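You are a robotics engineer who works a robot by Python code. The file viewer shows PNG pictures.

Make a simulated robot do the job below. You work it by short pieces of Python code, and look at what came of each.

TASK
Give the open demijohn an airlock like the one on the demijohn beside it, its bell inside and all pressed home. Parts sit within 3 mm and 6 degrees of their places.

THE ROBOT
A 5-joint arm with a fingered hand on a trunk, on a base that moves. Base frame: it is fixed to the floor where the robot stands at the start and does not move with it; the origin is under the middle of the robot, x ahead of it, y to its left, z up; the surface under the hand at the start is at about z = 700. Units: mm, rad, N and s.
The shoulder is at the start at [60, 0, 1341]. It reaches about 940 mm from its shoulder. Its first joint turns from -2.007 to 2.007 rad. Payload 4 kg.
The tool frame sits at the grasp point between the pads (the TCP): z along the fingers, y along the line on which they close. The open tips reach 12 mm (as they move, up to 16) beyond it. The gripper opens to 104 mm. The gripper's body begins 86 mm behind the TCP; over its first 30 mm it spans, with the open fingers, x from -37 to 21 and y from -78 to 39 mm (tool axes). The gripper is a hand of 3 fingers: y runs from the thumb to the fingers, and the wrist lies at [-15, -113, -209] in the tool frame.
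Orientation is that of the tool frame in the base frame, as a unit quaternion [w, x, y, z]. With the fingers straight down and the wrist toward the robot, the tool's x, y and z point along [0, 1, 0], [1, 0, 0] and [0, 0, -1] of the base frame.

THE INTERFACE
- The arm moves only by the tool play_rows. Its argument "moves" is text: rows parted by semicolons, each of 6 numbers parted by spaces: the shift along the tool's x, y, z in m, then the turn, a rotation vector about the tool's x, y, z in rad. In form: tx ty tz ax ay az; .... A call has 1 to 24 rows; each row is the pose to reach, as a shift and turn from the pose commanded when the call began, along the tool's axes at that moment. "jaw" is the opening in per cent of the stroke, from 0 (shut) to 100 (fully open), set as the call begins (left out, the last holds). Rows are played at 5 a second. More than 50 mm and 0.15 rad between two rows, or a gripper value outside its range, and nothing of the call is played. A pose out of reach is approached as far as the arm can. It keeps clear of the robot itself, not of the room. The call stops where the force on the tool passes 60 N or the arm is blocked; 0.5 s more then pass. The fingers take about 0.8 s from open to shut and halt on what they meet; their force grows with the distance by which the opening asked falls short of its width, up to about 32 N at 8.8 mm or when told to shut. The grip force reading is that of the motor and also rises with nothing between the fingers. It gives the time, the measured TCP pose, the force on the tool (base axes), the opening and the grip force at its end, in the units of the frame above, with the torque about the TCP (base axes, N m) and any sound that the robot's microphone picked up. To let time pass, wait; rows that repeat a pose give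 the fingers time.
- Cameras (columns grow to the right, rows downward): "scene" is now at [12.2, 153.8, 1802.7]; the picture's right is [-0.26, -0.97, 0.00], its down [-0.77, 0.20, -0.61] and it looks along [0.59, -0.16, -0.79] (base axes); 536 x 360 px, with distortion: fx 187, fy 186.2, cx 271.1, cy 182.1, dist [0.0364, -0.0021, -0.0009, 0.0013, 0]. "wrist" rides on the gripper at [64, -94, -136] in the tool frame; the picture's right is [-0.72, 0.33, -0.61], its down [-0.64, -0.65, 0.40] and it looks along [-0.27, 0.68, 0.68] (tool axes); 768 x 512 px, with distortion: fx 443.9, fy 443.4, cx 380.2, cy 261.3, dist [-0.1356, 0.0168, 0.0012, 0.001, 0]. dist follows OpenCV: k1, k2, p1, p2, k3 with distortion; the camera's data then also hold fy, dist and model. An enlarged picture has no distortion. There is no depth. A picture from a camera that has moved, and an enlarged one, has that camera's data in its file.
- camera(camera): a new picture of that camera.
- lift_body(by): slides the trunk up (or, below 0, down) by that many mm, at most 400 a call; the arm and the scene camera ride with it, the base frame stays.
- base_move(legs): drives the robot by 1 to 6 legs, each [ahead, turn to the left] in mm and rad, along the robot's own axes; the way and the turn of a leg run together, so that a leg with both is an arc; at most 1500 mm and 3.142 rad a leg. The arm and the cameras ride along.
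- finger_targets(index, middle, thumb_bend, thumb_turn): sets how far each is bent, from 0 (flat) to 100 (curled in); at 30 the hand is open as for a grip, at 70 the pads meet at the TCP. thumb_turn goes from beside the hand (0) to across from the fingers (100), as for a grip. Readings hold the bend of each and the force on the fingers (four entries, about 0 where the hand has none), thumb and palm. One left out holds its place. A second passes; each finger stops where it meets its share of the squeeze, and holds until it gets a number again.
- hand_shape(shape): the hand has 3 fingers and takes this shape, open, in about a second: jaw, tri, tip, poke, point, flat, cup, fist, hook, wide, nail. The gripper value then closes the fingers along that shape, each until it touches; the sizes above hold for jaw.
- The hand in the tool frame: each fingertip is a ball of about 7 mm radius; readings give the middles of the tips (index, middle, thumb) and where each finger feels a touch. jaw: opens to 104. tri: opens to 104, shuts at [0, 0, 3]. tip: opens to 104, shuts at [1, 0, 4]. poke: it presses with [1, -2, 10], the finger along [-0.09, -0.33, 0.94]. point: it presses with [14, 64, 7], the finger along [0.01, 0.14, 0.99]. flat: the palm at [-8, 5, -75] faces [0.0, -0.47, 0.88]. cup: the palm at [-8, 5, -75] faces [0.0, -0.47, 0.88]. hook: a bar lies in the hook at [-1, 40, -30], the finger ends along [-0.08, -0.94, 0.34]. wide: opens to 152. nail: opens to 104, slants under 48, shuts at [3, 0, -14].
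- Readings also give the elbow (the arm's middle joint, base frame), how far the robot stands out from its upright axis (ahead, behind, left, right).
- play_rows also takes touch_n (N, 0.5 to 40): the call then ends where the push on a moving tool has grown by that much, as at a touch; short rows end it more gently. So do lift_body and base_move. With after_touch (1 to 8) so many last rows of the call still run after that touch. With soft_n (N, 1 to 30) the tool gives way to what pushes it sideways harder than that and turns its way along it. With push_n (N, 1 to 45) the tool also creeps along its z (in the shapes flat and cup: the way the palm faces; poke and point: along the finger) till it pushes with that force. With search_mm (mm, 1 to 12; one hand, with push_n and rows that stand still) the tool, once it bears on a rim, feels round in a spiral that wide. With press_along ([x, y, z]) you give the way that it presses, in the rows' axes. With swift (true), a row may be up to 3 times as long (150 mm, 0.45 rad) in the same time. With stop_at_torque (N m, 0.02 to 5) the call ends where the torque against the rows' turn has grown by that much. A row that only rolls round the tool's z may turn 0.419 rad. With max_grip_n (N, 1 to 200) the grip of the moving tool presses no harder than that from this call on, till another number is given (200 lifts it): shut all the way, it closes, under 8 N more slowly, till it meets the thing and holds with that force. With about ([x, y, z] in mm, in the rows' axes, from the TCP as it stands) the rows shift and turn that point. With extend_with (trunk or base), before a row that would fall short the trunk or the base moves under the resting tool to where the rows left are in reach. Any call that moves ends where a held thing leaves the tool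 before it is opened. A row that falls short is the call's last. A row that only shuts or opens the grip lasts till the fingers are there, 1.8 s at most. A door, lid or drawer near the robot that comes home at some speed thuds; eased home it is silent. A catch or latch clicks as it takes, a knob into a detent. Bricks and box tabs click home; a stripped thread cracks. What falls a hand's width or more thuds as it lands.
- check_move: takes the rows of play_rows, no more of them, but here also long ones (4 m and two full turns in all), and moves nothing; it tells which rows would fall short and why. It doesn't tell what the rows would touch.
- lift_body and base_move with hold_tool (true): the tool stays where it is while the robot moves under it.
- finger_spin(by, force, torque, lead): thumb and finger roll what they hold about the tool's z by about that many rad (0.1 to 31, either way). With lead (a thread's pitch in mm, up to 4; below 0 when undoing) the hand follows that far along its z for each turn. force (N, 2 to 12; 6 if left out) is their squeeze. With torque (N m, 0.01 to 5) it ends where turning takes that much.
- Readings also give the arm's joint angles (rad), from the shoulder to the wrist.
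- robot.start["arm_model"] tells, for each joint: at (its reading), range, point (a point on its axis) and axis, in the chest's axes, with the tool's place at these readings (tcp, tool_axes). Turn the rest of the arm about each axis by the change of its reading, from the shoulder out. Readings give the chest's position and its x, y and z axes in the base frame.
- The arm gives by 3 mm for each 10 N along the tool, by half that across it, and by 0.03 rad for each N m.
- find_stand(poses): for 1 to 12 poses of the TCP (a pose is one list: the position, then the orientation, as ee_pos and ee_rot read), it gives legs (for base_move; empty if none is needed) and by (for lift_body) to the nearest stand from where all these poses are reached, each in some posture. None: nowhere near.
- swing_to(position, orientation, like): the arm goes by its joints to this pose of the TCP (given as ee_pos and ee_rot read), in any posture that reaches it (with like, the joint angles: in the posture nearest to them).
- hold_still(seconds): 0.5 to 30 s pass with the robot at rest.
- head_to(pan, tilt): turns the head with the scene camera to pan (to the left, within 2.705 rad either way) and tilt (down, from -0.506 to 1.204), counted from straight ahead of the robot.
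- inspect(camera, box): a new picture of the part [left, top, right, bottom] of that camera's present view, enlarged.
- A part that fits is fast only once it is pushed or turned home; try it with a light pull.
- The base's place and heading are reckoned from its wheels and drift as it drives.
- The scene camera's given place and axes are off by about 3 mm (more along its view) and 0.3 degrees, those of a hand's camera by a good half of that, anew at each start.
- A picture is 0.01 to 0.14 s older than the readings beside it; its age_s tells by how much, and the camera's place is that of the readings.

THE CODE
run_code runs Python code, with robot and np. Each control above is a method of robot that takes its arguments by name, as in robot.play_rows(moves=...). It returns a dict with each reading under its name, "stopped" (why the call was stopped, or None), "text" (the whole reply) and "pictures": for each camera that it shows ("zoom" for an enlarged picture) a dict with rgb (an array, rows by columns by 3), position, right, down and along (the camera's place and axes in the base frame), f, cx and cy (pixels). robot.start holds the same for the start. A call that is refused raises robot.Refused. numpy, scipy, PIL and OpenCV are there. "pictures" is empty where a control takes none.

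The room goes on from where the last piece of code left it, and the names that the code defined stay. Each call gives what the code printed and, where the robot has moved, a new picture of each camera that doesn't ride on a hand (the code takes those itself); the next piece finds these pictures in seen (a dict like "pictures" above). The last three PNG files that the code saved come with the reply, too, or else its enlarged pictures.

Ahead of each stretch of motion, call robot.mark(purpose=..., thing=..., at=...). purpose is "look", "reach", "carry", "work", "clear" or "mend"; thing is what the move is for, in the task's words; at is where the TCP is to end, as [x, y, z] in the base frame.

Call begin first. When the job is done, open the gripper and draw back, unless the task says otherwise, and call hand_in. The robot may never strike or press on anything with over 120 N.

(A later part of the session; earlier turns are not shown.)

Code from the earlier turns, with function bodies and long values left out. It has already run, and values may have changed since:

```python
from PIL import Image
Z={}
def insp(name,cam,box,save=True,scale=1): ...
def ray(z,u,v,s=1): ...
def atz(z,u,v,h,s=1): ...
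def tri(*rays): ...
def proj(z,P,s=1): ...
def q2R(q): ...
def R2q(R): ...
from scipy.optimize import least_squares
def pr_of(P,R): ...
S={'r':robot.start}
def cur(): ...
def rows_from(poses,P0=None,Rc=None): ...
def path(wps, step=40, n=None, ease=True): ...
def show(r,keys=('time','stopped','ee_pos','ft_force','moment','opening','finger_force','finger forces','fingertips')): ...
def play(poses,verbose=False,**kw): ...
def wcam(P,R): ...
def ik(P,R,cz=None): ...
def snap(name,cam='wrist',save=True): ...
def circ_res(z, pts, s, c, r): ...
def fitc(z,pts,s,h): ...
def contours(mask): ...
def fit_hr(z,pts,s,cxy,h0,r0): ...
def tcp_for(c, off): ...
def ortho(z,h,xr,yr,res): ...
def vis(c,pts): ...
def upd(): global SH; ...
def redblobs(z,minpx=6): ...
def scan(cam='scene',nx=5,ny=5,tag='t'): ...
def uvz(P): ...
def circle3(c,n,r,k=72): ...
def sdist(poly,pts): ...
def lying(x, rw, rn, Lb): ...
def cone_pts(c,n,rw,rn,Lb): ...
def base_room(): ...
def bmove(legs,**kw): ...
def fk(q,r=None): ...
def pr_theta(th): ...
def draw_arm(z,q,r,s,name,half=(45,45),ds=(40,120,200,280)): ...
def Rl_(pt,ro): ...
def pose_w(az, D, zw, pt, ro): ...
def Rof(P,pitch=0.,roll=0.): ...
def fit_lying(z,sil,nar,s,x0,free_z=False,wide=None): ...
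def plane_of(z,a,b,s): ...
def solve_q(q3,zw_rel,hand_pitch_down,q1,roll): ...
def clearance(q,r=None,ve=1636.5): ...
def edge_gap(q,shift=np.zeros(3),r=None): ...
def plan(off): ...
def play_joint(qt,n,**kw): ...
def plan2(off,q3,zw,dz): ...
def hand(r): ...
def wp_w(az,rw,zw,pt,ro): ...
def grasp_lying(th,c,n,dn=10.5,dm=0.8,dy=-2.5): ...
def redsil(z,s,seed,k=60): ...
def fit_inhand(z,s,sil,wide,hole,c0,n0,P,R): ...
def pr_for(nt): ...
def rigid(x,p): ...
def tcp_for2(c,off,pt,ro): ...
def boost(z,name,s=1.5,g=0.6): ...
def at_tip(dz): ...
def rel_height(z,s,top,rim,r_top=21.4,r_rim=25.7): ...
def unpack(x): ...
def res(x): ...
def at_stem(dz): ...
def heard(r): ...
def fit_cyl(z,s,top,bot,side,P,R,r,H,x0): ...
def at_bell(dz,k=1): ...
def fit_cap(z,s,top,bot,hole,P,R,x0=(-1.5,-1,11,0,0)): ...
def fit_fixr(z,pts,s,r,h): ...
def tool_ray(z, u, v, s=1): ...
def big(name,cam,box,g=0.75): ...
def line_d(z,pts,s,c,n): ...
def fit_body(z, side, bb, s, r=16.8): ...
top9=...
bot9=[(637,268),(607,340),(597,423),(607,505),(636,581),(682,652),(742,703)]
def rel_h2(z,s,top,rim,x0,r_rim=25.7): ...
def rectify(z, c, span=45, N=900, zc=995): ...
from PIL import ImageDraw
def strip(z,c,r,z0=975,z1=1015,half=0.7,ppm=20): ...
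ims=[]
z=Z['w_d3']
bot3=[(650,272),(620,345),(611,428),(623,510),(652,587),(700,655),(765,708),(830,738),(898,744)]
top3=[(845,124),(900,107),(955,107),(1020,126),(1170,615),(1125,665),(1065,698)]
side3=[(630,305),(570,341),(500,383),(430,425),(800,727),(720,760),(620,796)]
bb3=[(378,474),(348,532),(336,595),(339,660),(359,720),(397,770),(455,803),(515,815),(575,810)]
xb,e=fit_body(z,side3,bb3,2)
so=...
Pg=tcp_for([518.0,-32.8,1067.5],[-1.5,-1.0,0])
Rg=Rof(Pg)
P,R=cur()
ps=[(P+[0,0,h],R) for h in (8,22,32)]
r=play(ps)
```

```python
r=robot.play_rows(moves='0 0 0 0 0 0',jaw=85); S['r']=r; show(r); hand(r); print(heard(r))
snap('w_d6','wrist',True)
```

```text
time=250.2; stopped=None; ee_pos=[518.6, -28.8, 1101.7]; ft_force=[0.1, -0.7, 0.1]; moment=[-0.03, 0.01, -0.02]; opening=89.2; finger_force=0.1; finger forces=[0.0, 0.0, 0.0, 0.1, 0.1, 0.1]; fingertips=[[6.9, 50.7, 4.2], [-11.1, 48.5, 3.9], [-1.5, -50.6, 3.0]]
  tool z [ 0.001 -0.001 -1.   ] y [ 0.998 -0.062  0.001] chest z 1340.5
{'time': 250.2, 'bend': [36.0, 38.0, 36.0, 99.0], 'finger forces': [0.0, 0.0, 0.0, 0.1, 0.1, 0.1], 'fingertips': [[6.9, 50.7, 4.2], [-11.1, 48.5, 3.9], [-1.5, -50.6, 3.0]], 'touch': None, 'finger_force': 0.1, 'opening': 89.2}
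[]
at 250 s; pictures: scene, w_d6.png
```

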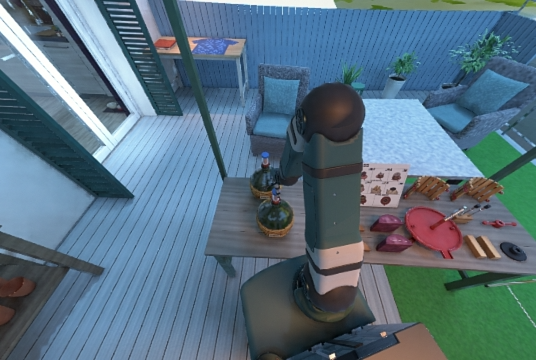

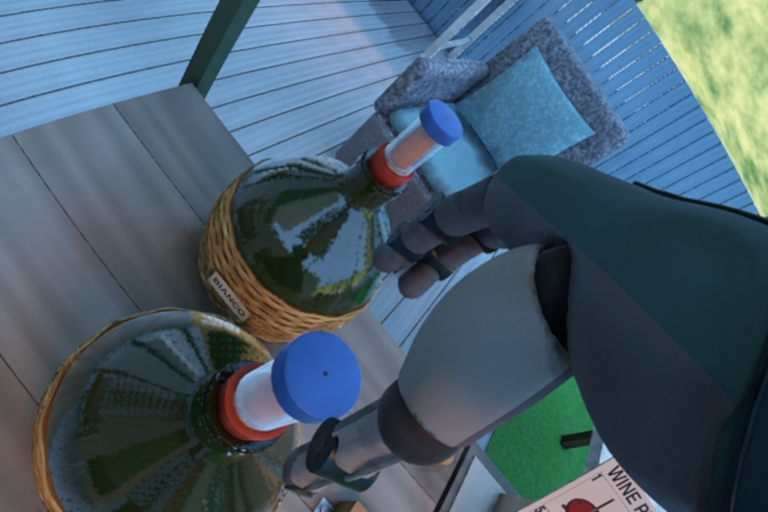

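```python
big('w_d7','wrist',[175,320,385,460])
```

```text
w_d7 (512, 768, 3) {'position': array([ 428.2,   40.8, 1238.6]), 'right': array([ 0.28 , -0.737,  0.616]), 'down': array([-0.692, -0.6  , -0.403]), 'along': array([ 0.666, -0.313, -0.677]), 'f': np.float64(1491.3), 'cx': np.float64(742.8), 'cy': np.float64(-198.1), 'age_s': np.float64(0.033)}
at 250 s; pictures: w_d7.png
```

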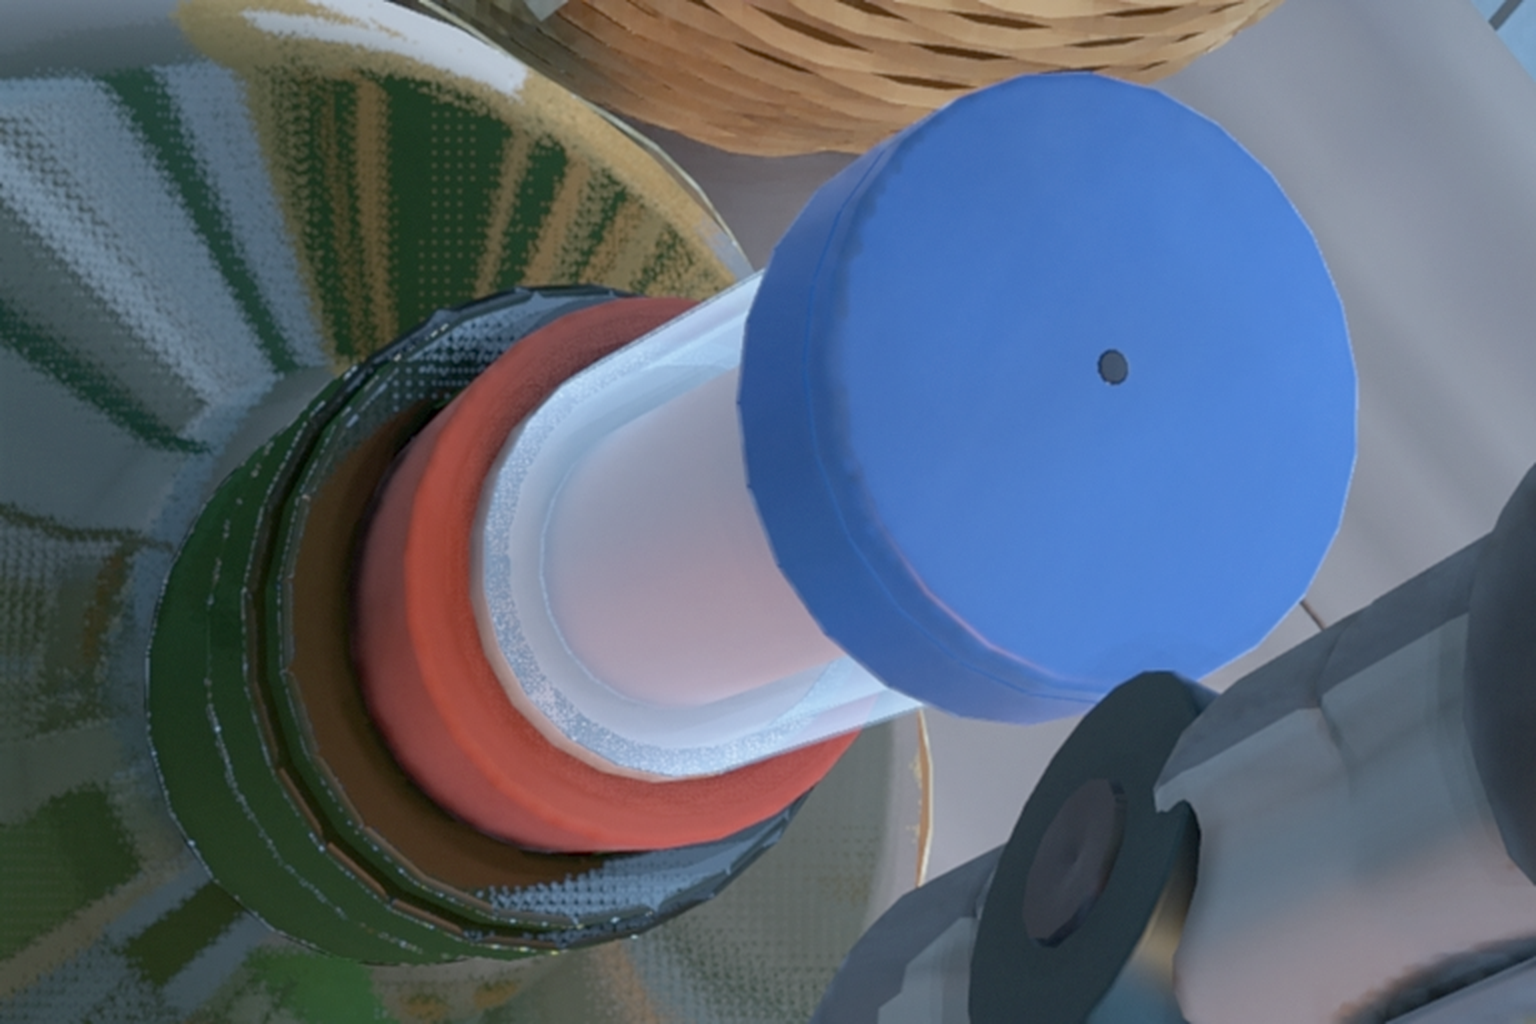

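```python
P,R=cur(); z=Z['w_d7']
topE=[(970,92),(1030,74),(1094,73),(1159,91),(1221,126),(1274,177),(1317,240),(1344,310),(1358,385),(1356,462),(1339,534),(1306,598),(1259,646)]
botE=[(777,246),(748,318),(737,402),(749,486),(779,567),(826,637),(888,688),(958,719),(1028,725)]
b,n=fit_cap(z,2,topE,botE,np.array([1113,367]),P,R,(-4,0,45,0,0)); cbw=P+R@b; print('tool',b,n,'base',cbw,R@n)
sideE=[(763,268),(700,305),(630,345),(565,382),(920,708),(840,735),(750,766)]
bbE=[(515,428),(483,492),(471,557),(474,618),(493,678),(532,732),(588,768),(650,781),(705,777)]
xb,e=fit_body(z,sideE,bbE,2); print('body',xb,e)
Pg=tcp_for([cbw[0],cbw[1],1067.0],[-1.5,-1.0,0]); print(Pg)
```

```text
rms 1.140218874477971
tool [-4.281 -0.645 44.706] [-0.001 -0.01   1.   ] base [ 517.752  -33.098 1056.999] [-0.008 -0.002 -1.   ]
body [ 516.813  -32.442 1004.357] 0.14013200220782981
[ 518.853  -31.671 1067.   ]
at 250 s; pictures: none, as the robot has not moved
```

```python
Pg[2]=1068.0
robot.mark(purpose='reach',thing='airlock cap',at=[float(v) for v in Pg])
Rg=Rof(Pg)
ps=[(np.array([Pg[0],Pg[1]+0.8,1093]),Rg),(np.array([Pg[0],Pg[1],1080]),Rg),(np.array([Pg[0],Pg[1],1071]),Rg),(Pg,Rg)]
r=play(ps,jaw=50); hand(r); print(heard(r))
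big('w_d8','wrist',[225,290,435,430])
```

```text
time=251.5; stopped=None; ee_pos=[518.8, -34.4, 1069.7]; ft_force=[-0.8, 0.4, -0.2]; moment=[-0.01, -0.04, 0.0]; opening=48.0; finger_force=0.1; finger forces=[0.1, 0.0, 0.0, 0.1, 0.0, 0.0]; fingertips=[[5.7, 28.7, 3.1], [-10.4, 31.0, 3.7], [-0.4, -31.0, 3.6]]
  tool z [-0.    -0.003 -1.   ] y [ 0.997 -0.072  0.   ] chest z 1340.5
{'time': 251.5, 'bend': [53.0, 51.0, 51.0, 100.0], 'finger forces': [0.1, 0.0, 0.0, 0.1, 0.0, 0.0], 'fingertips': [[5.7, 28.7, 3.1], [-10.4, 31.0, 3.7], [-0.4, -31.0, 3.6]], 'touch': None, 'finger_force': 0.1, 'opening': 48.0}
[]
w_d8 (512, 768, 3) {'position': array([ 430.9,   38. , 1204.9]), 'right': array([ 0.274, -0.74 ,  0.614]), 'down': array([-0.696, -0.594, -0.404]), 'along': array([ 0.664, -0.317, -0.678]), 'f': np.float64(1551.8), 'cx': np.float64(568.2), 'cy': np.float64(-100.8), 'age_s': np.float64(0.043)}
at 251 s; pictures: scene, w_d8.png
```

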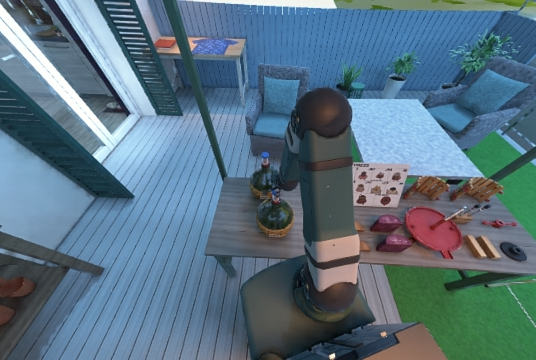

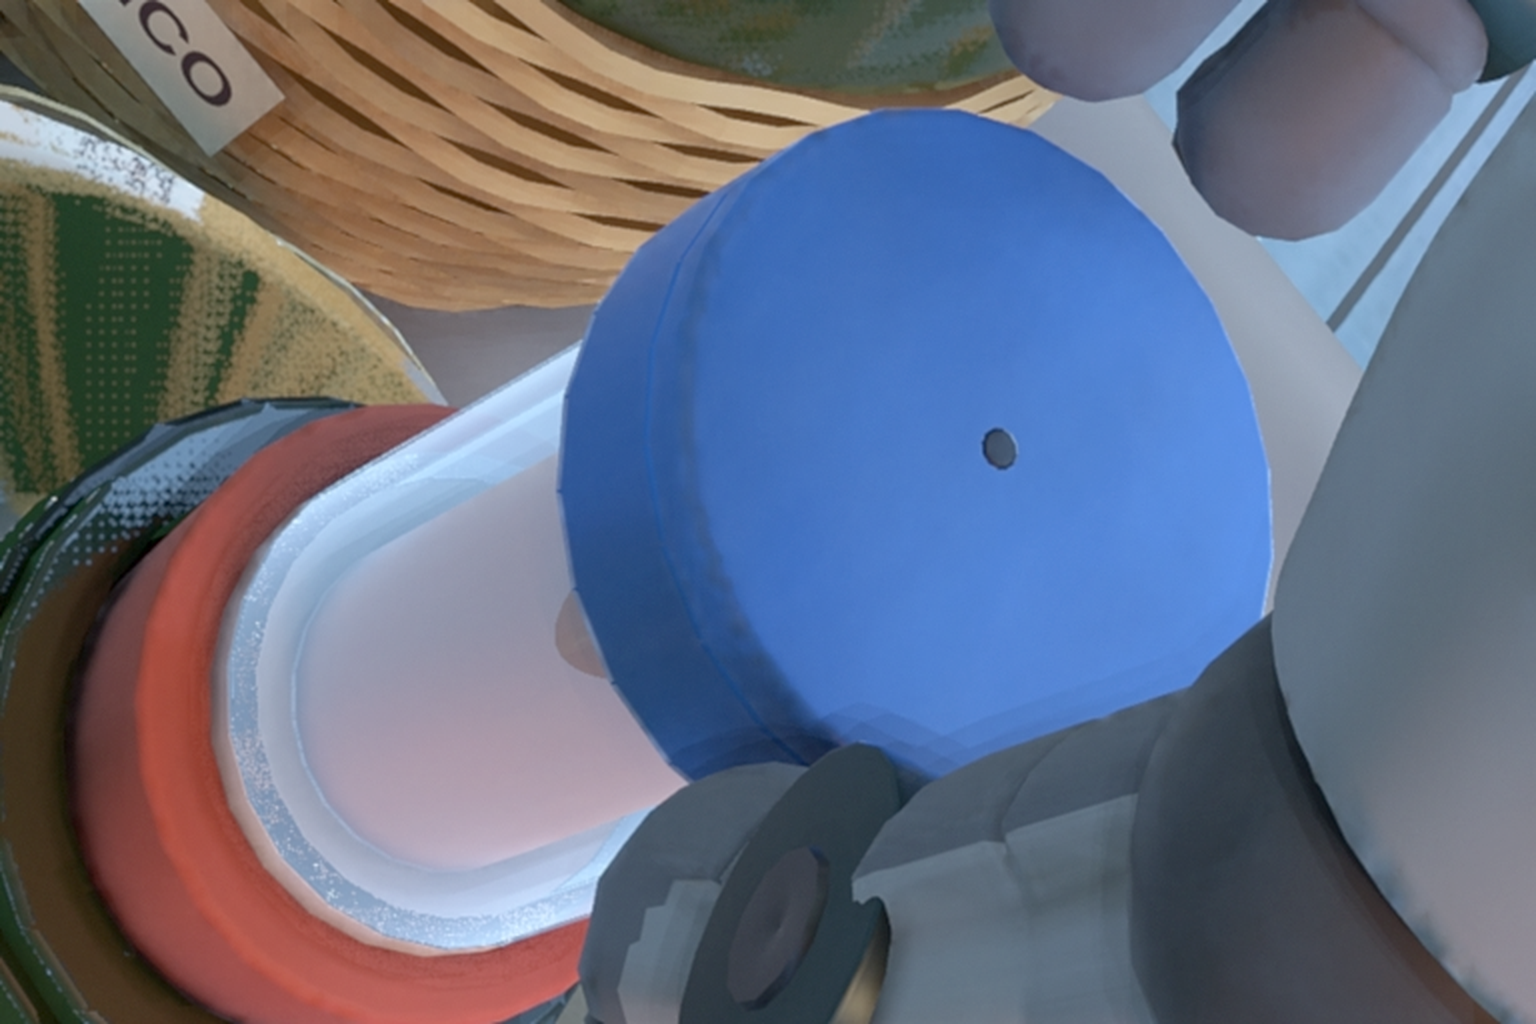

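```python
r=robot.play_rows(moves='0 -0.0008 0.0045 0 0 0'); S['r']=r; show(r)
robot.mark(purpose='work',thing='airlock cap (light test pull)',at=[518.0,-33.5,1068.0])
r=robot.play_rows(moves='0 0 0 0 0 0',jaw=0,max_grip_n=1.5); S['r']=r; show(r); hand(r); print(heard(r))
big('w_d9','wrist',[225,290,435,430])
```

```text
time=252.1; stopped=None; ee_pos=[517.8, -32.2, 1063.4]; ft_force=[0.4, 0.3, -0.4]; moment=[0.0, 0.0, 0.04]; opening=51.2; finger_force=0.1; finger forces=[0.1, 0.0, 0.0, 0.0, 0.0, 0.1]; fingertips=[[6.1, 32.9, 3.9], [-11.7, 32.8, 3.6], [0.3, -34.3, 3.4]]
  tool z [-0.003 -0.003 -1.   ] y [ 0.998 -0.069 -0.003] chest z 1340.5
time=253.4; stopped=None; ee_pos=[517.6, -32.2, 1063.9]; ft_force=[-1.0, -0.3, 0.1]; moment=[-0.03, 0.0, 0.02]; opening=33.5; finger_force=1.8; finger forces=[1.4, 0.5, 0.1, 0.0, 2.3, 0.1]; fingertips=[[6.6, 25.3, 3.6], [-10.5, 24.2, 4.3], [0.9, -26.1, 2.5]]
  tool z [-0.    -0.003 -1.   ] y [ 0.998 -0.069  0.   ] chest z 1340.5
{'time': 253.4, 'bend': [56.0, 57.0, 57.0, 100.0], 'finger forces': [1.4, 0.5, 0.1, 0.0, 2.3, 0.1], 'fingertips': [[6.6, 25.3, 3.6], [-10.5, 24.2, 4.3], [0.9, -26.1, 2.5]], 'touch': [[6.7, 18.9, 3.3], [-8.5, 19.0, 3.5], [0.2, -19.4, 2.9]], 'finger_force': 1.8, 'opening': 33.5}
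[]
w_d9 (512, 768, 3) {'position': array([ 430.2,   38.9, 1201.1]), 'right': array([ 0.275, -0.741,  0.613]), 'down': array([-0.698, -0.592, -0.403]), 'along': array([ 0.662, -0.317, -0.679]), 'f': np.float64(1551.8), 'cx': np.float64(568.2), 'cy': np.float64(-100.8), 'age_s': np.float64(0.033)}
at 253 s; pictures: scene, w_d9.png
```

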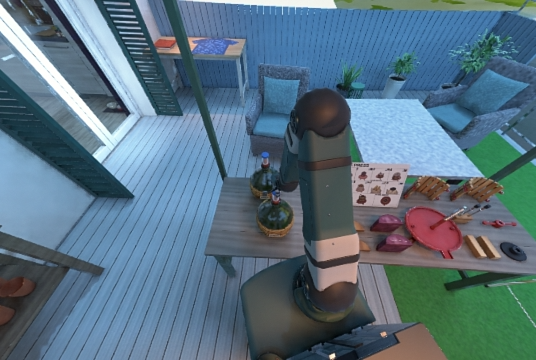

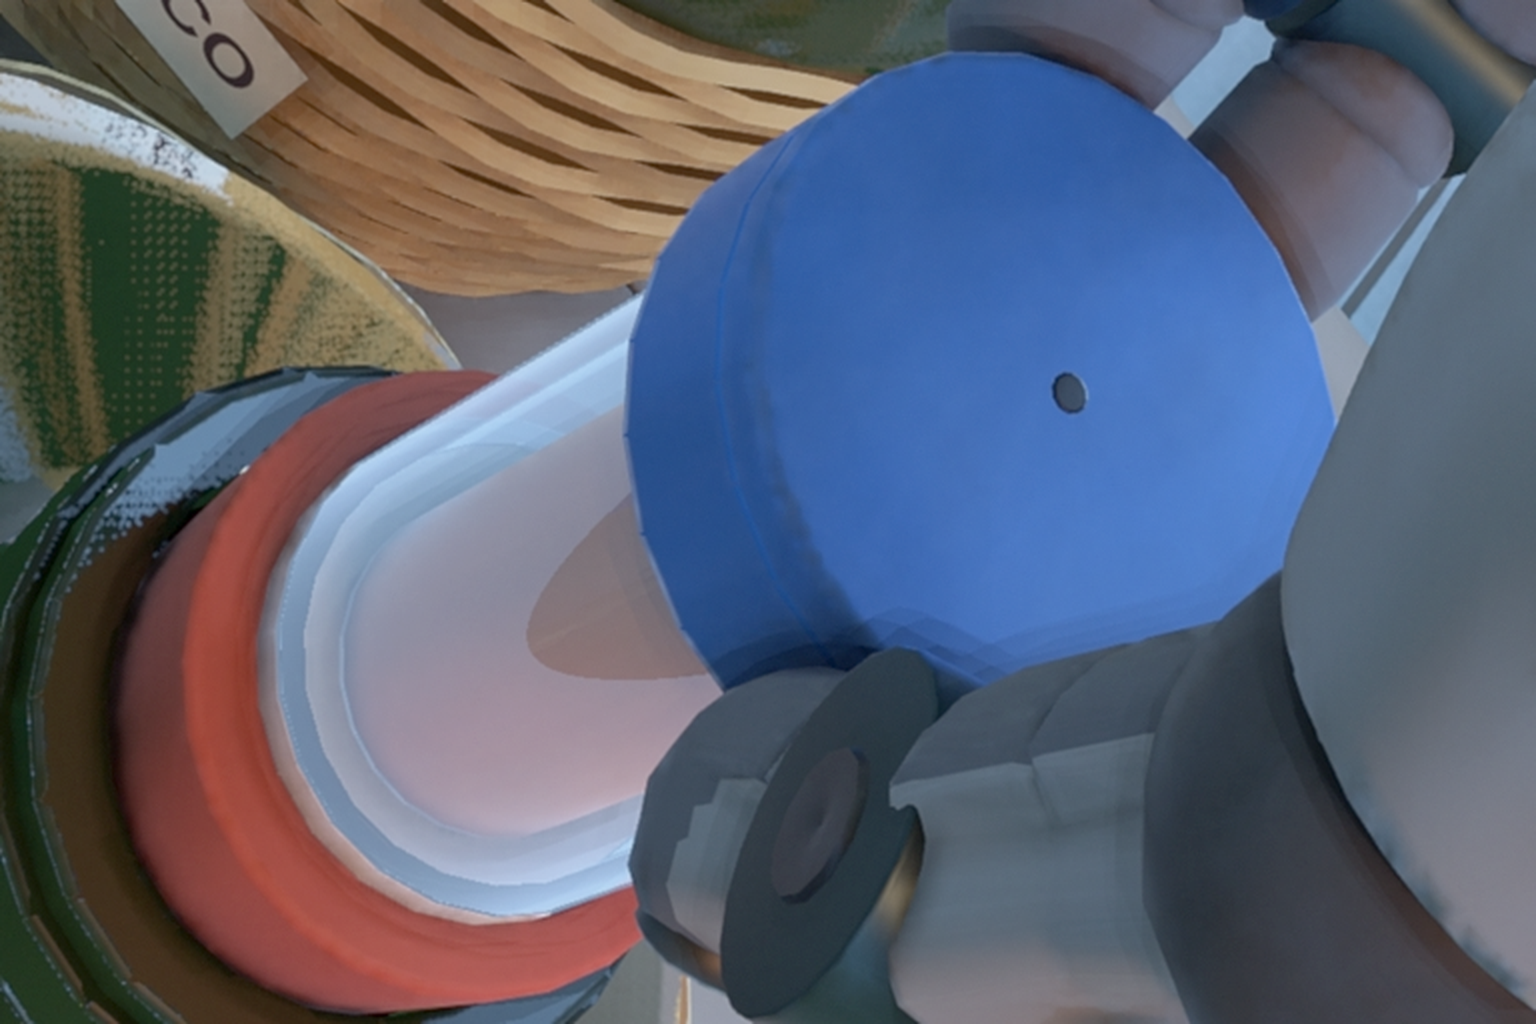

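```python
rows='; '.join('0 0 %.5f 0 0 0'%(-h/1000) for h in (0.4,0.8,1.2,1.6,2.0,2.4,2.8,3.2,3.2,3.2,3.2))
r=robot.play_rows(moves=rows,touch_n=2.0); S['r']=r; print(r['text'])
big('w_d10','wrist',[225,290,435,430])
```

```text
time: 255.8
ee_pos: [518.4, -32.9, 1067.7]
ee_rot: [0.0, 0.731, 0.682, -0.001]
ft_force: [-0.6, 0.0, -1.2]
mean force: [-0.07, -0.11, -0.89]
moment: [0.0, -0.01, -0.01]
opening: 34.1
finger_force: 1.6
shape: jaw
bend: [56.0, 57.0, 57.0, 100.0]
finger forces: [1.5, 0.8, 0.0, 0.1, 2.1, 0.0]
fingertips: [[6.6, 25.3, 3.6], [-10.5, 24.2, 4.3], [0.9, -26.1, 2.5]]
touch: [[6.2, 19.1, 4.0], [-8.7, 16.8, 2.9], [-0.1, -20.0, 3.2]]
joint angles: [0.105, 0.55, 0.0, 2.334, 0.0, -0.387, -0.002]
elbow: [276.1, -31.4, 1612.5]
joints allow a turn about the tool's z of: [0.0, 0.0]
trunk travel left (down, up): [-853.0, 137.0]
robot x, y, heading: [9.1, -18.7, 0.032]
stands out: [569.0, 286.0, 326.0, 326.0]
chest position: [9.8, -17.7, 1340.5]
chest axes: [[0.9995, 0.0326, -0.0001], [-0.0326, 0.9995, -0.0001], [0.0001, 0.0001, 1.0]]
head pan, tilt: [-0.298, 0.902]
stops so far: 1
w_d10 (512, 768, 3) {'position': array([ 429.7,   37.9, 1204.3]), 'right': array([ 0.275, -0.74 ,  0.614]), 'down': array([-0.697, -0.593, -0.403]), 'along': array([ 0.662, -0.316, -0.679]), 'f': np.float64(1551.8), 'cx': np.float64(568.2), 'cy': np.float64(-100.8), 'age_s': np.float64(0.041)}
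at 256 s; pictures: scene, w_d10.png
```

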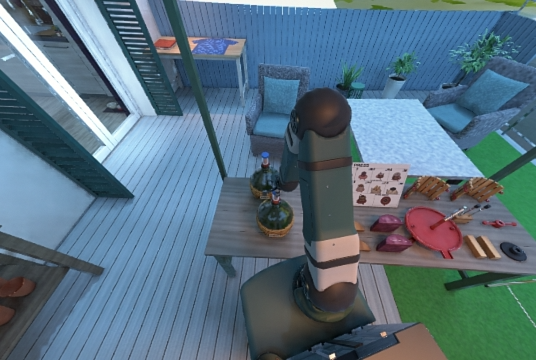

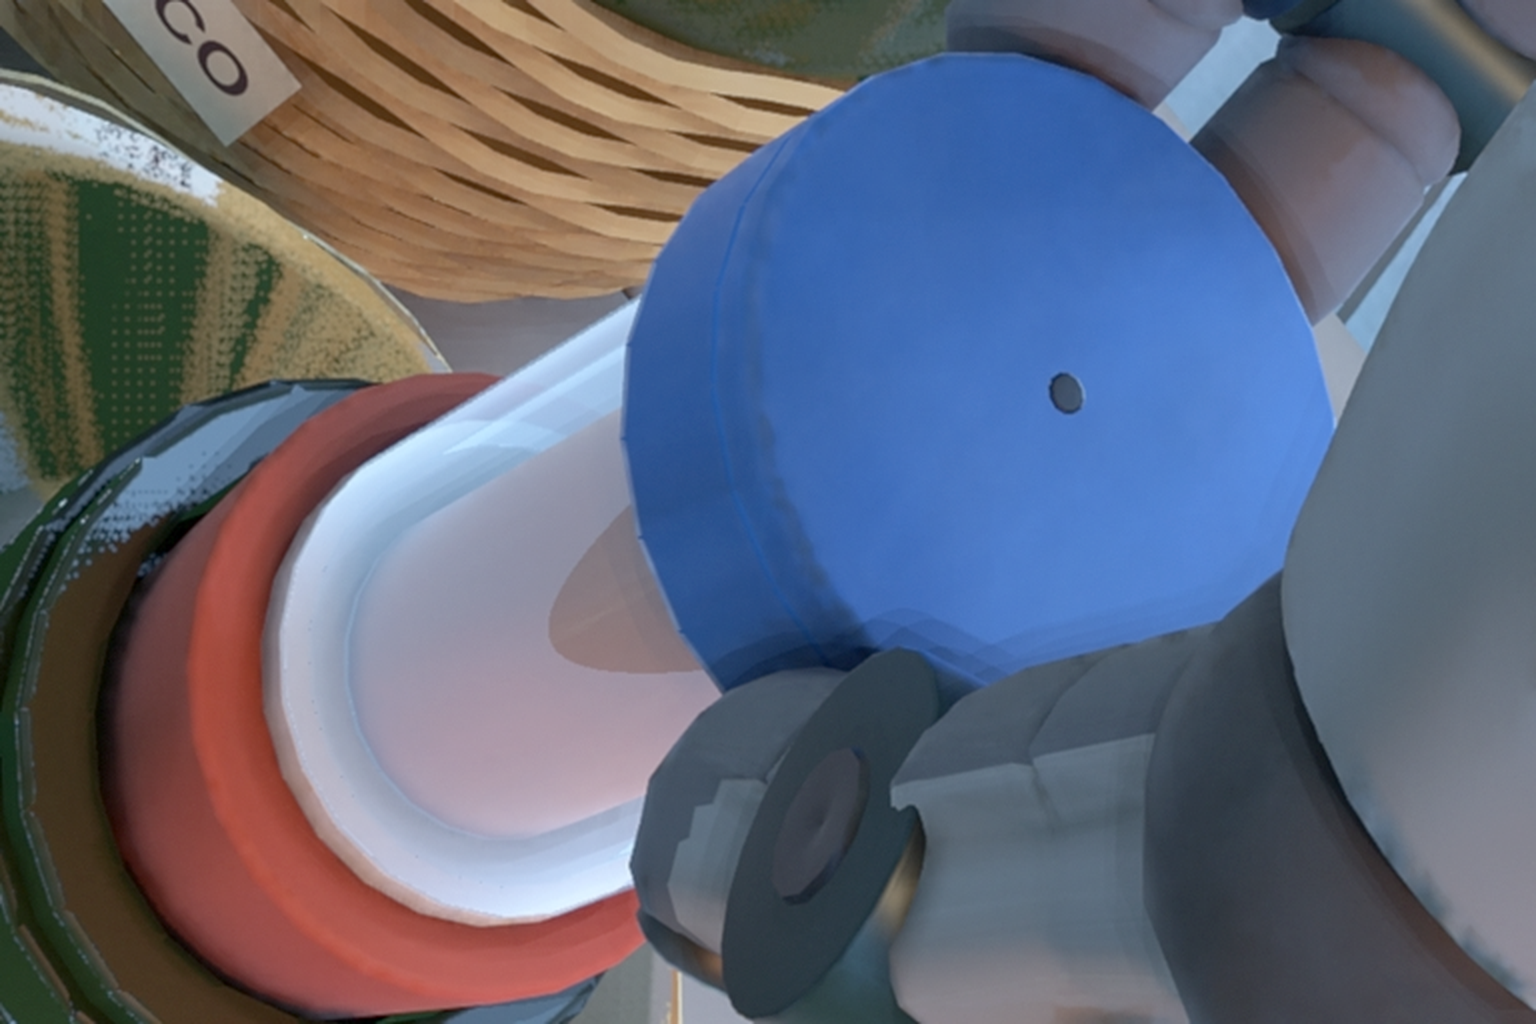

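```python
P,R=cur(); P_low=P.copy()
robot.mark(purpose='mend',thing='airlock (bung loose in the neck)',at=[float(P[0]),float(P[1]),float(P[2]+16)])
rows='; '.join('0 0 %.5f 0 0 0'%(-h/1000) for h in (1.5,5,9,13,16))
r=robot.play_rows(moves=rows,jaw=0,max_grip_n=2.5); S['r']=r; show(r); hand(r); print(heard(r))
big('w_e0','wrist',[195,290,435,450])
```

```text
time=257.1; stopped=None; ee_pos=[519.0, -33.4, 1082.7]; ft_force=[0.9, -0.2, -1.4]; moment=[0.0, -0.01, 0.01]; opening=35.3; finger_force=2.8; finger forces=[2.0, 0.5, 0.1, 0.1, 2.7, 0.1]; fingertips=[[6.6, 25.3, 3.6], [-10.5, 24.2, 4.3], [0.9, -26.1, 2.5]]
  tool z [-0.    -0.003 -1.   ] y [ 0.997 -0.072  0.   ] chest z 1340.5
{'time': 257.1, 'bend': [56.0, 57.0, 56.0, 100.0], 'finger forces': [2.0, 0.5, 0.1, 0.1, 2.7, 0.1], 'fingertips': [[6.6, 25.3, 3.6], [-10.5, 24.2, 4.3], [0.9, -26.1, 2.5]], 'touch': [[6.2, 18.9, 3.9], [-7.6, 18.8, 3.3], [0.3, -18.9, 3.2]], 'finger_force': 2.8, 'opening': 35.3}
[]
w_e0 (512, 768, 3) {'position': array([ 429.9,   38.9, 1219.5]), 'right': array([ 0.274, -0.74 ,  0.614]), 'down': array([-0.698, -0.592, -0.402]), 'along': array([ 0.661, -0.319, -0.679]), 'f': np.float64(1337.4), 'cx': np.float64(593.5), 'cy': np.float64(-86.9), 'age_s': np.float64(0.045)}
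at 257 s; pictures: scene, w_e0.png
```

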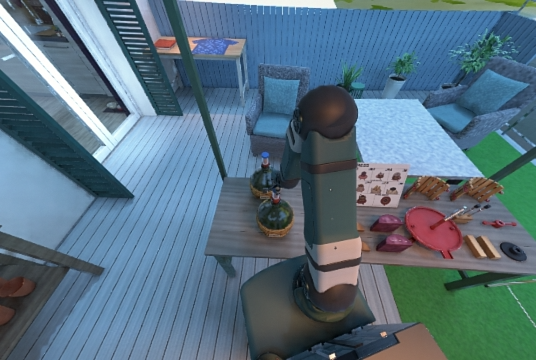

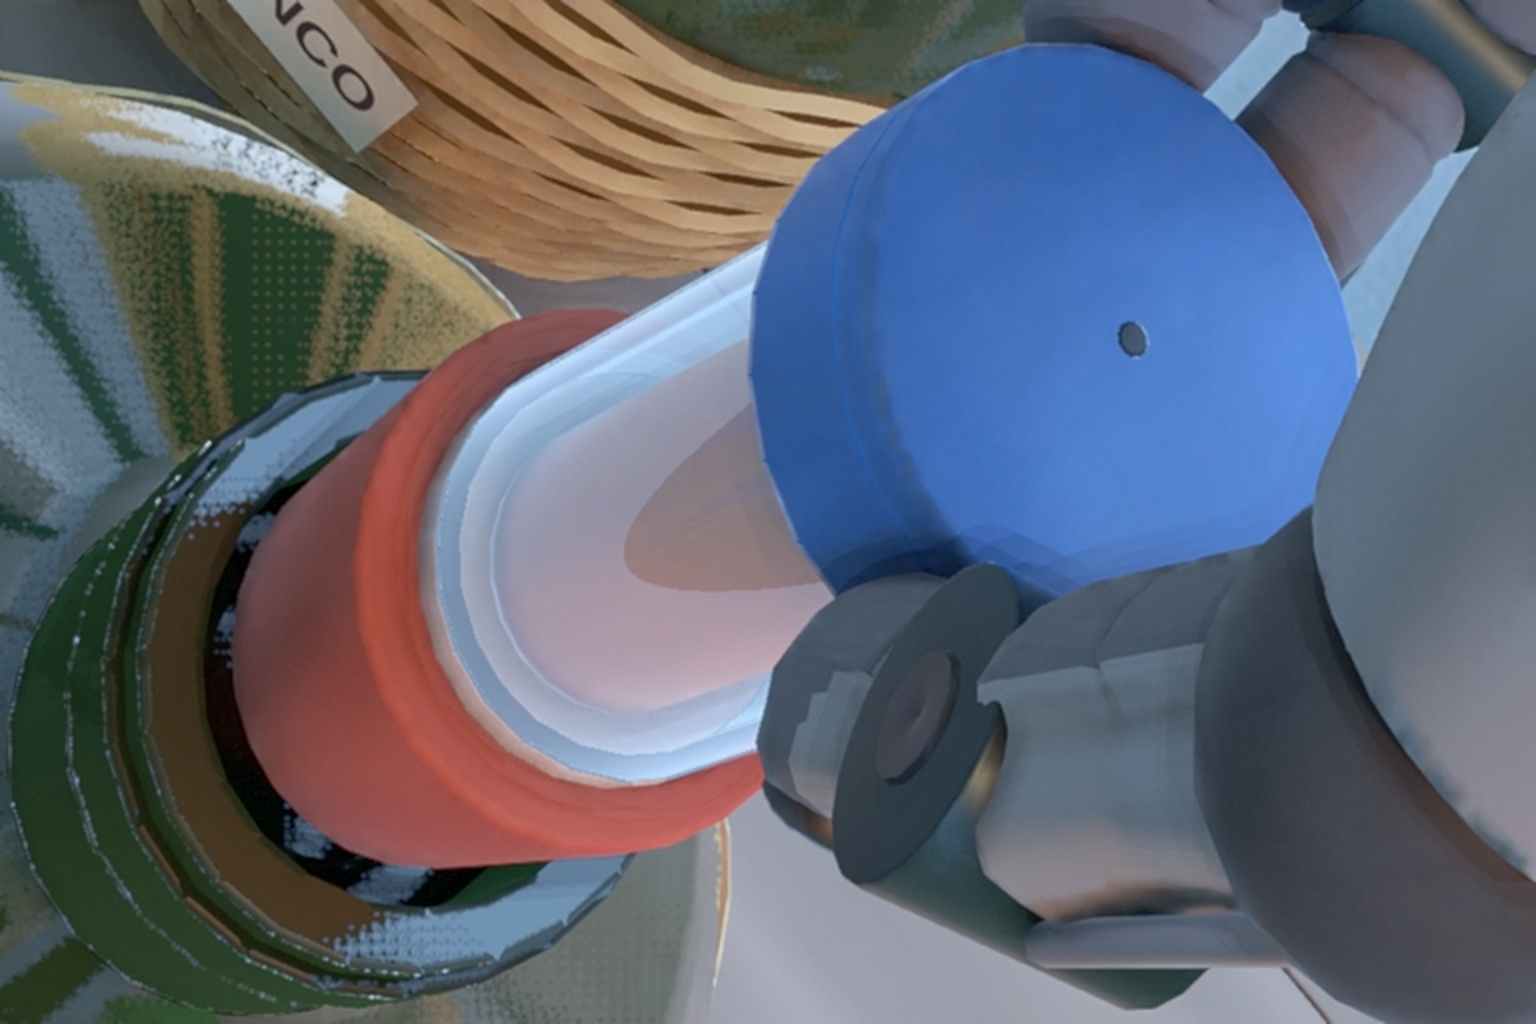

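```python
P,R=cur()
robot.mark(purpose='mend',thing='airlock (bung into the neck)',at=[518.0,-32.7,1065.5])
d=R.T@np.array([-0.5,0.4,0])/1000
hs=(3,7.5,12,14.5,15.4,16.0,16.6,17.2,17.8,18.4,19.0)
rows='; '.join('%.5f %.5f %.5f 0 0 0'%(d[0],d[1],h/1000) for h in hs)
r=robot.play_rows(moves=rows,touch_n=1.5); S['r']=r; print(r['text'])
big('w_e1','wrist',[225,290,435,430])
```

```text
time: 260.0
ee_pos: [517.3, -34.3, 1066.0]
ee_rot: [0.001, 0.732, 0.681, -0.001]
ft_force: [0.3, 0.2, 0.0]
moment: [0.02, -0.05, 0.03]
opening: 35.6
finger_force: 2.8
shape: jaw
bend: [57.0, 57.0, 56.0, 100.0]
finger forces: [2.1, 0.6, 0.0, 0.1, 2.8, 0.0]
fingertips: [[6.6, 25.3, 3.6], [-10.5, 24.2, 4.3], [0.9, -26.1, 2.5]]
touch: [[5.5, 18.9, 3.8], [-8.4, 17.6, 3.6], [0.2, -20.8, 2.1]]
joint angles: [0.105, 0.557, 0.0, 2.334, 0.0, -0.393, -0.002]
elbow: [278.9, -30.6, 1607.4]
joints allow a turn about the tool's z of: [0.0, 0.0]
trunk travel left (down, up): [-853.0, 137.0]
robot x, y, heading: [9.1, -18.7, 0.032]
stands out: [568.0, 286.0, 326.0, 326.0]
chest position: [9.6, -17.7, 1340.5]
chest axes: [[0.9995, 0.0326, 0.0], [-0.0326, 0.9995, -0.0001], [0.0, 0.0001, 1.0]]
head pan, tilt: [-0.298, 0.902]
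stops so far: 1
stopped in row 11: the force on the tool changed by as much as was asked; the commanded pose now lies on the row's line, as far along as the tool got
w_e1 (512, 768, 3) {'position': array([ 429.3,   37.9, 1202.1]), 'right': array([ 0.275, -0.74 ,  0.615]), 'down': array([-0.697, -0.594, -0.403]), 'along': array([ 0.663, -0.317, -0.678]), 'f': np.float64(1551.8), 'cx': np.float64(568.2), 'cy': np.float64(-100.8), 'age_s': np.float64(0.054)}
at 260 s; pictures: scene, w_e1.png
```

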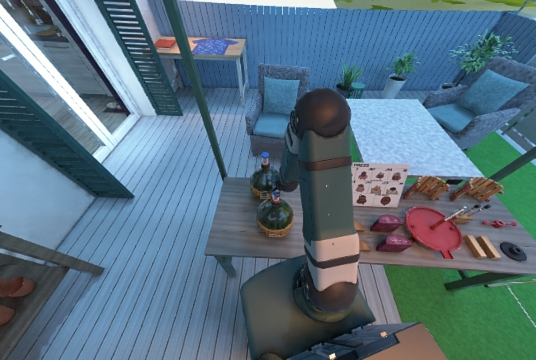

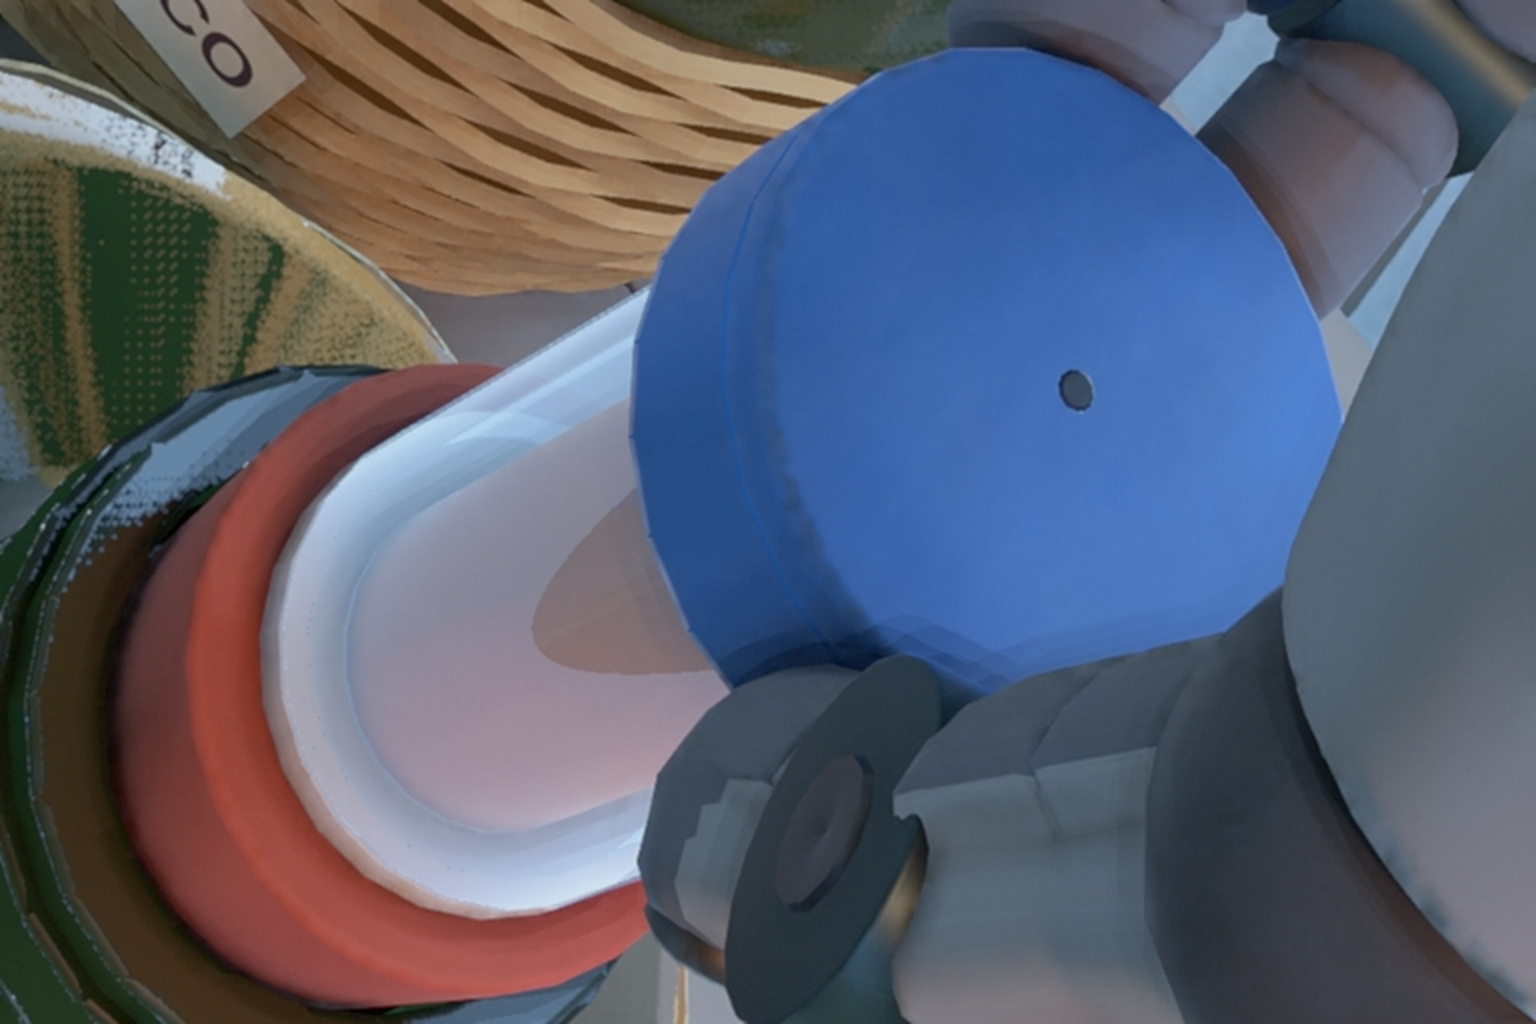

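```python
P,R=cur()
robot.mark(purpose='mend',thing='airlock (press the bung home)',at=[float(P[0]-4),float(P[1]+1),1079.])
rows='0 0 0 0 0 0; 0 0 0 0 0 0; 0 0 -0.004 0 0 0; 0.0003 -0.001 -0.015 0 0 0; 0.0007 -0.004 -0.024 0 0 0'
r=robot.play_rows(moves=rows,jaw=50); S['r']=r; show(r); hand(r); print(heard(r))
big('w_e2','wrist',[200,300,425,450])
```

```text
time=262.7; stopped=None; ee_pos=[514.5, -31.3, 1089.4]; ft_force=[-0.3, -1.2, -0.8]; moment=[0.02, -0.02, -0.01]; opening=51.9; finger_force=0.0; finger forces=[0.1, 0.0, 0.1, 0.0, 0.1, 0.2]; fingertips=[[5.9, 33.3, 3.8], [-12.0, 32.8, 4.3], [0.0, -33.9, 2.5]]
  tool z [ 0.     0.003 -1.   ] y [ 0.998 -0.069 -0.   ] chest z 1340.5
{'time': 262.7, 'bend': [50.0, 50.0, 50.0, 100.0], 'finger forces': [0.1, 0.0, 0.1, 0.0, 0.1, 0.2], 'fingertips': [[5.9, 33.3, 3.8], [-12.0, 32.8, 4.3], [0.0, -33.9, 2.5]], 'touch': None, 'finger_force': 0.0, 'opening': 51.9}
[]
w_e2 (512, 768, 3) {'position': array([ 425.7,   40.9, 1225.1]), 'right': array([ 0.276, -0.741,  0.612]), 'down': array([-0.696, -0.593, -0.404]), 'along': array([ 0.663, -0.314, -0.68 ]), 'f': np.float64(1423.5), 'cx': np.float64(614.5), 'cy': np.float64(-124.5), 'age_s': np.float64(0.03)}
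at 263 s; pictures: scene, w_e2.png
```

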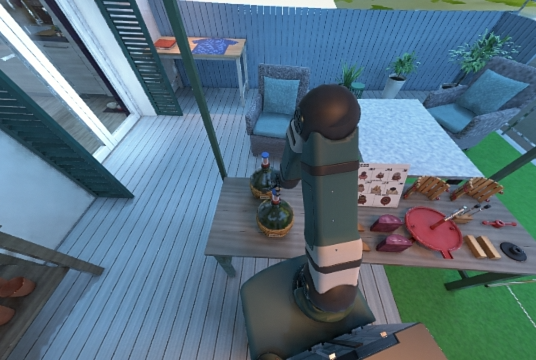

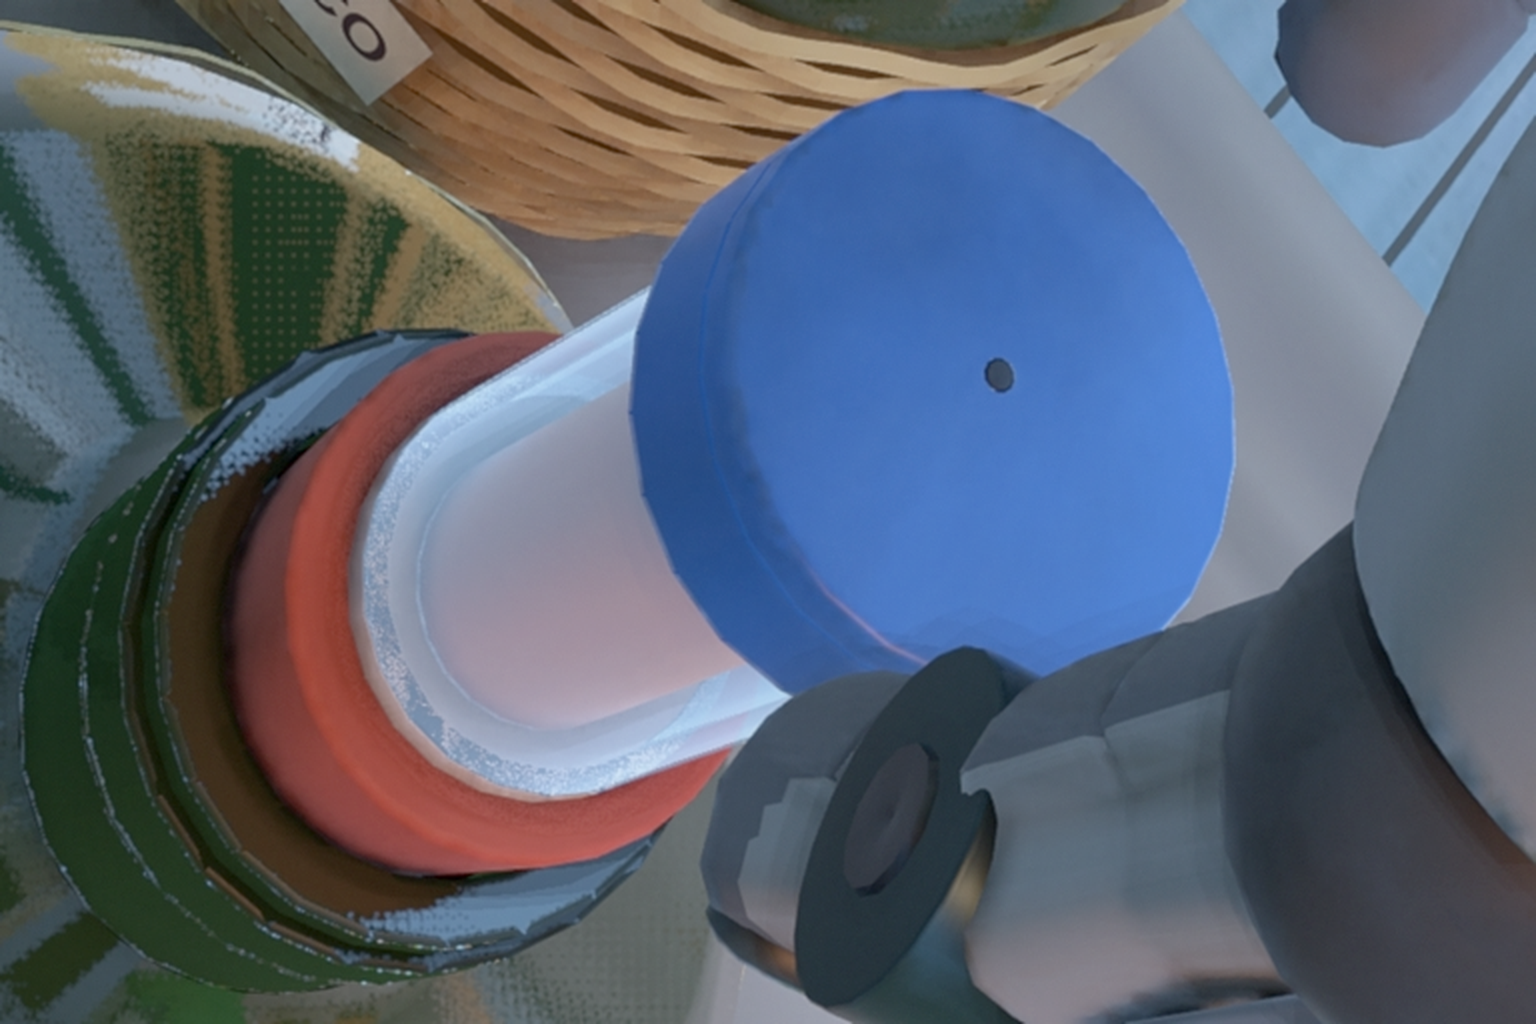

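```python
r=robot.play_rows(moves='; '.join(['0 0 0 0 0 0']*16),jaw=7,max_grip_n=200,push_n=18); S['r']=r
print(r['text'])
big('w_e3','wrist',[200,300,425,450])
```

```text
time: 267.3
ee_pos: [514.7, -29.6, 1080.8]
ee_rot: [-0.001, 0.731, 0.682, 0.0]
ft_force: [0.2, 1.1, 5.5]
mean force: [-2.04, 0.12, 14.72]
moment: [0.01, 0.02, 0.01]
opening: 6.3
finger_force: 0.0
shape: jaw
bend: [67.0, 66.0, 68.0, 100.0]
finger forces: [0.6, 1.4, 0.0, 0.0, 3.1, 0.0]
fingertips: [[5.7, 11.5, 3.3], [-11.3, 11.5, 4.7], [-0.4, -13.0, 4.3]]
touch: [[10.2, 11.6, 12.6], [-7.3, 9.7, 11.6], [0.3, -15.2, 11.9]]
joint angles: [0.098, 0.504, 0.0, 2.351, 0.0, -0.358, 0.003]
elbow: [265.0, -27.1, 1618.3]
joints allow a turn about the tool's z of: [0.0, 0.0]
trunk travel left (down, up): [-854.0, 136.0]
robot x, y, heading: [9.1, -18.7, 0.032]
stands out: [556.0, 286.0, 326.0, 326.0]
chest position: [8.8, -18.0, 1339.8]
chest axes: [[0.9995, 0.0326, 0.0005], [-0.0326, 0.9995, -0.0002], [-0.0005, 0.0002, 1.0]]
head pan, tilt: [-0.298, 0.902]
stops so far: 1
stopped in row 16: the held thing left the tool; the commanded pose is now the measured one
w_e3 (512, 768, 3) {'position': array([ 425.1,   40.4, 1217.3]), 'right': array([ 0.277, -0.74 ,  0.613]), 'down': array([-0.694, -0.595, -0.405]), 'along': array([ 0.665, -0.313, -0.678]), 'f': np.float64(1423.5), 'cx': np.float64(614.5), 'cy': np.float64(-124.5), 'age_s': np.float64(0.025)}
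at 267 s; pictures: scene, w_e3.png
```

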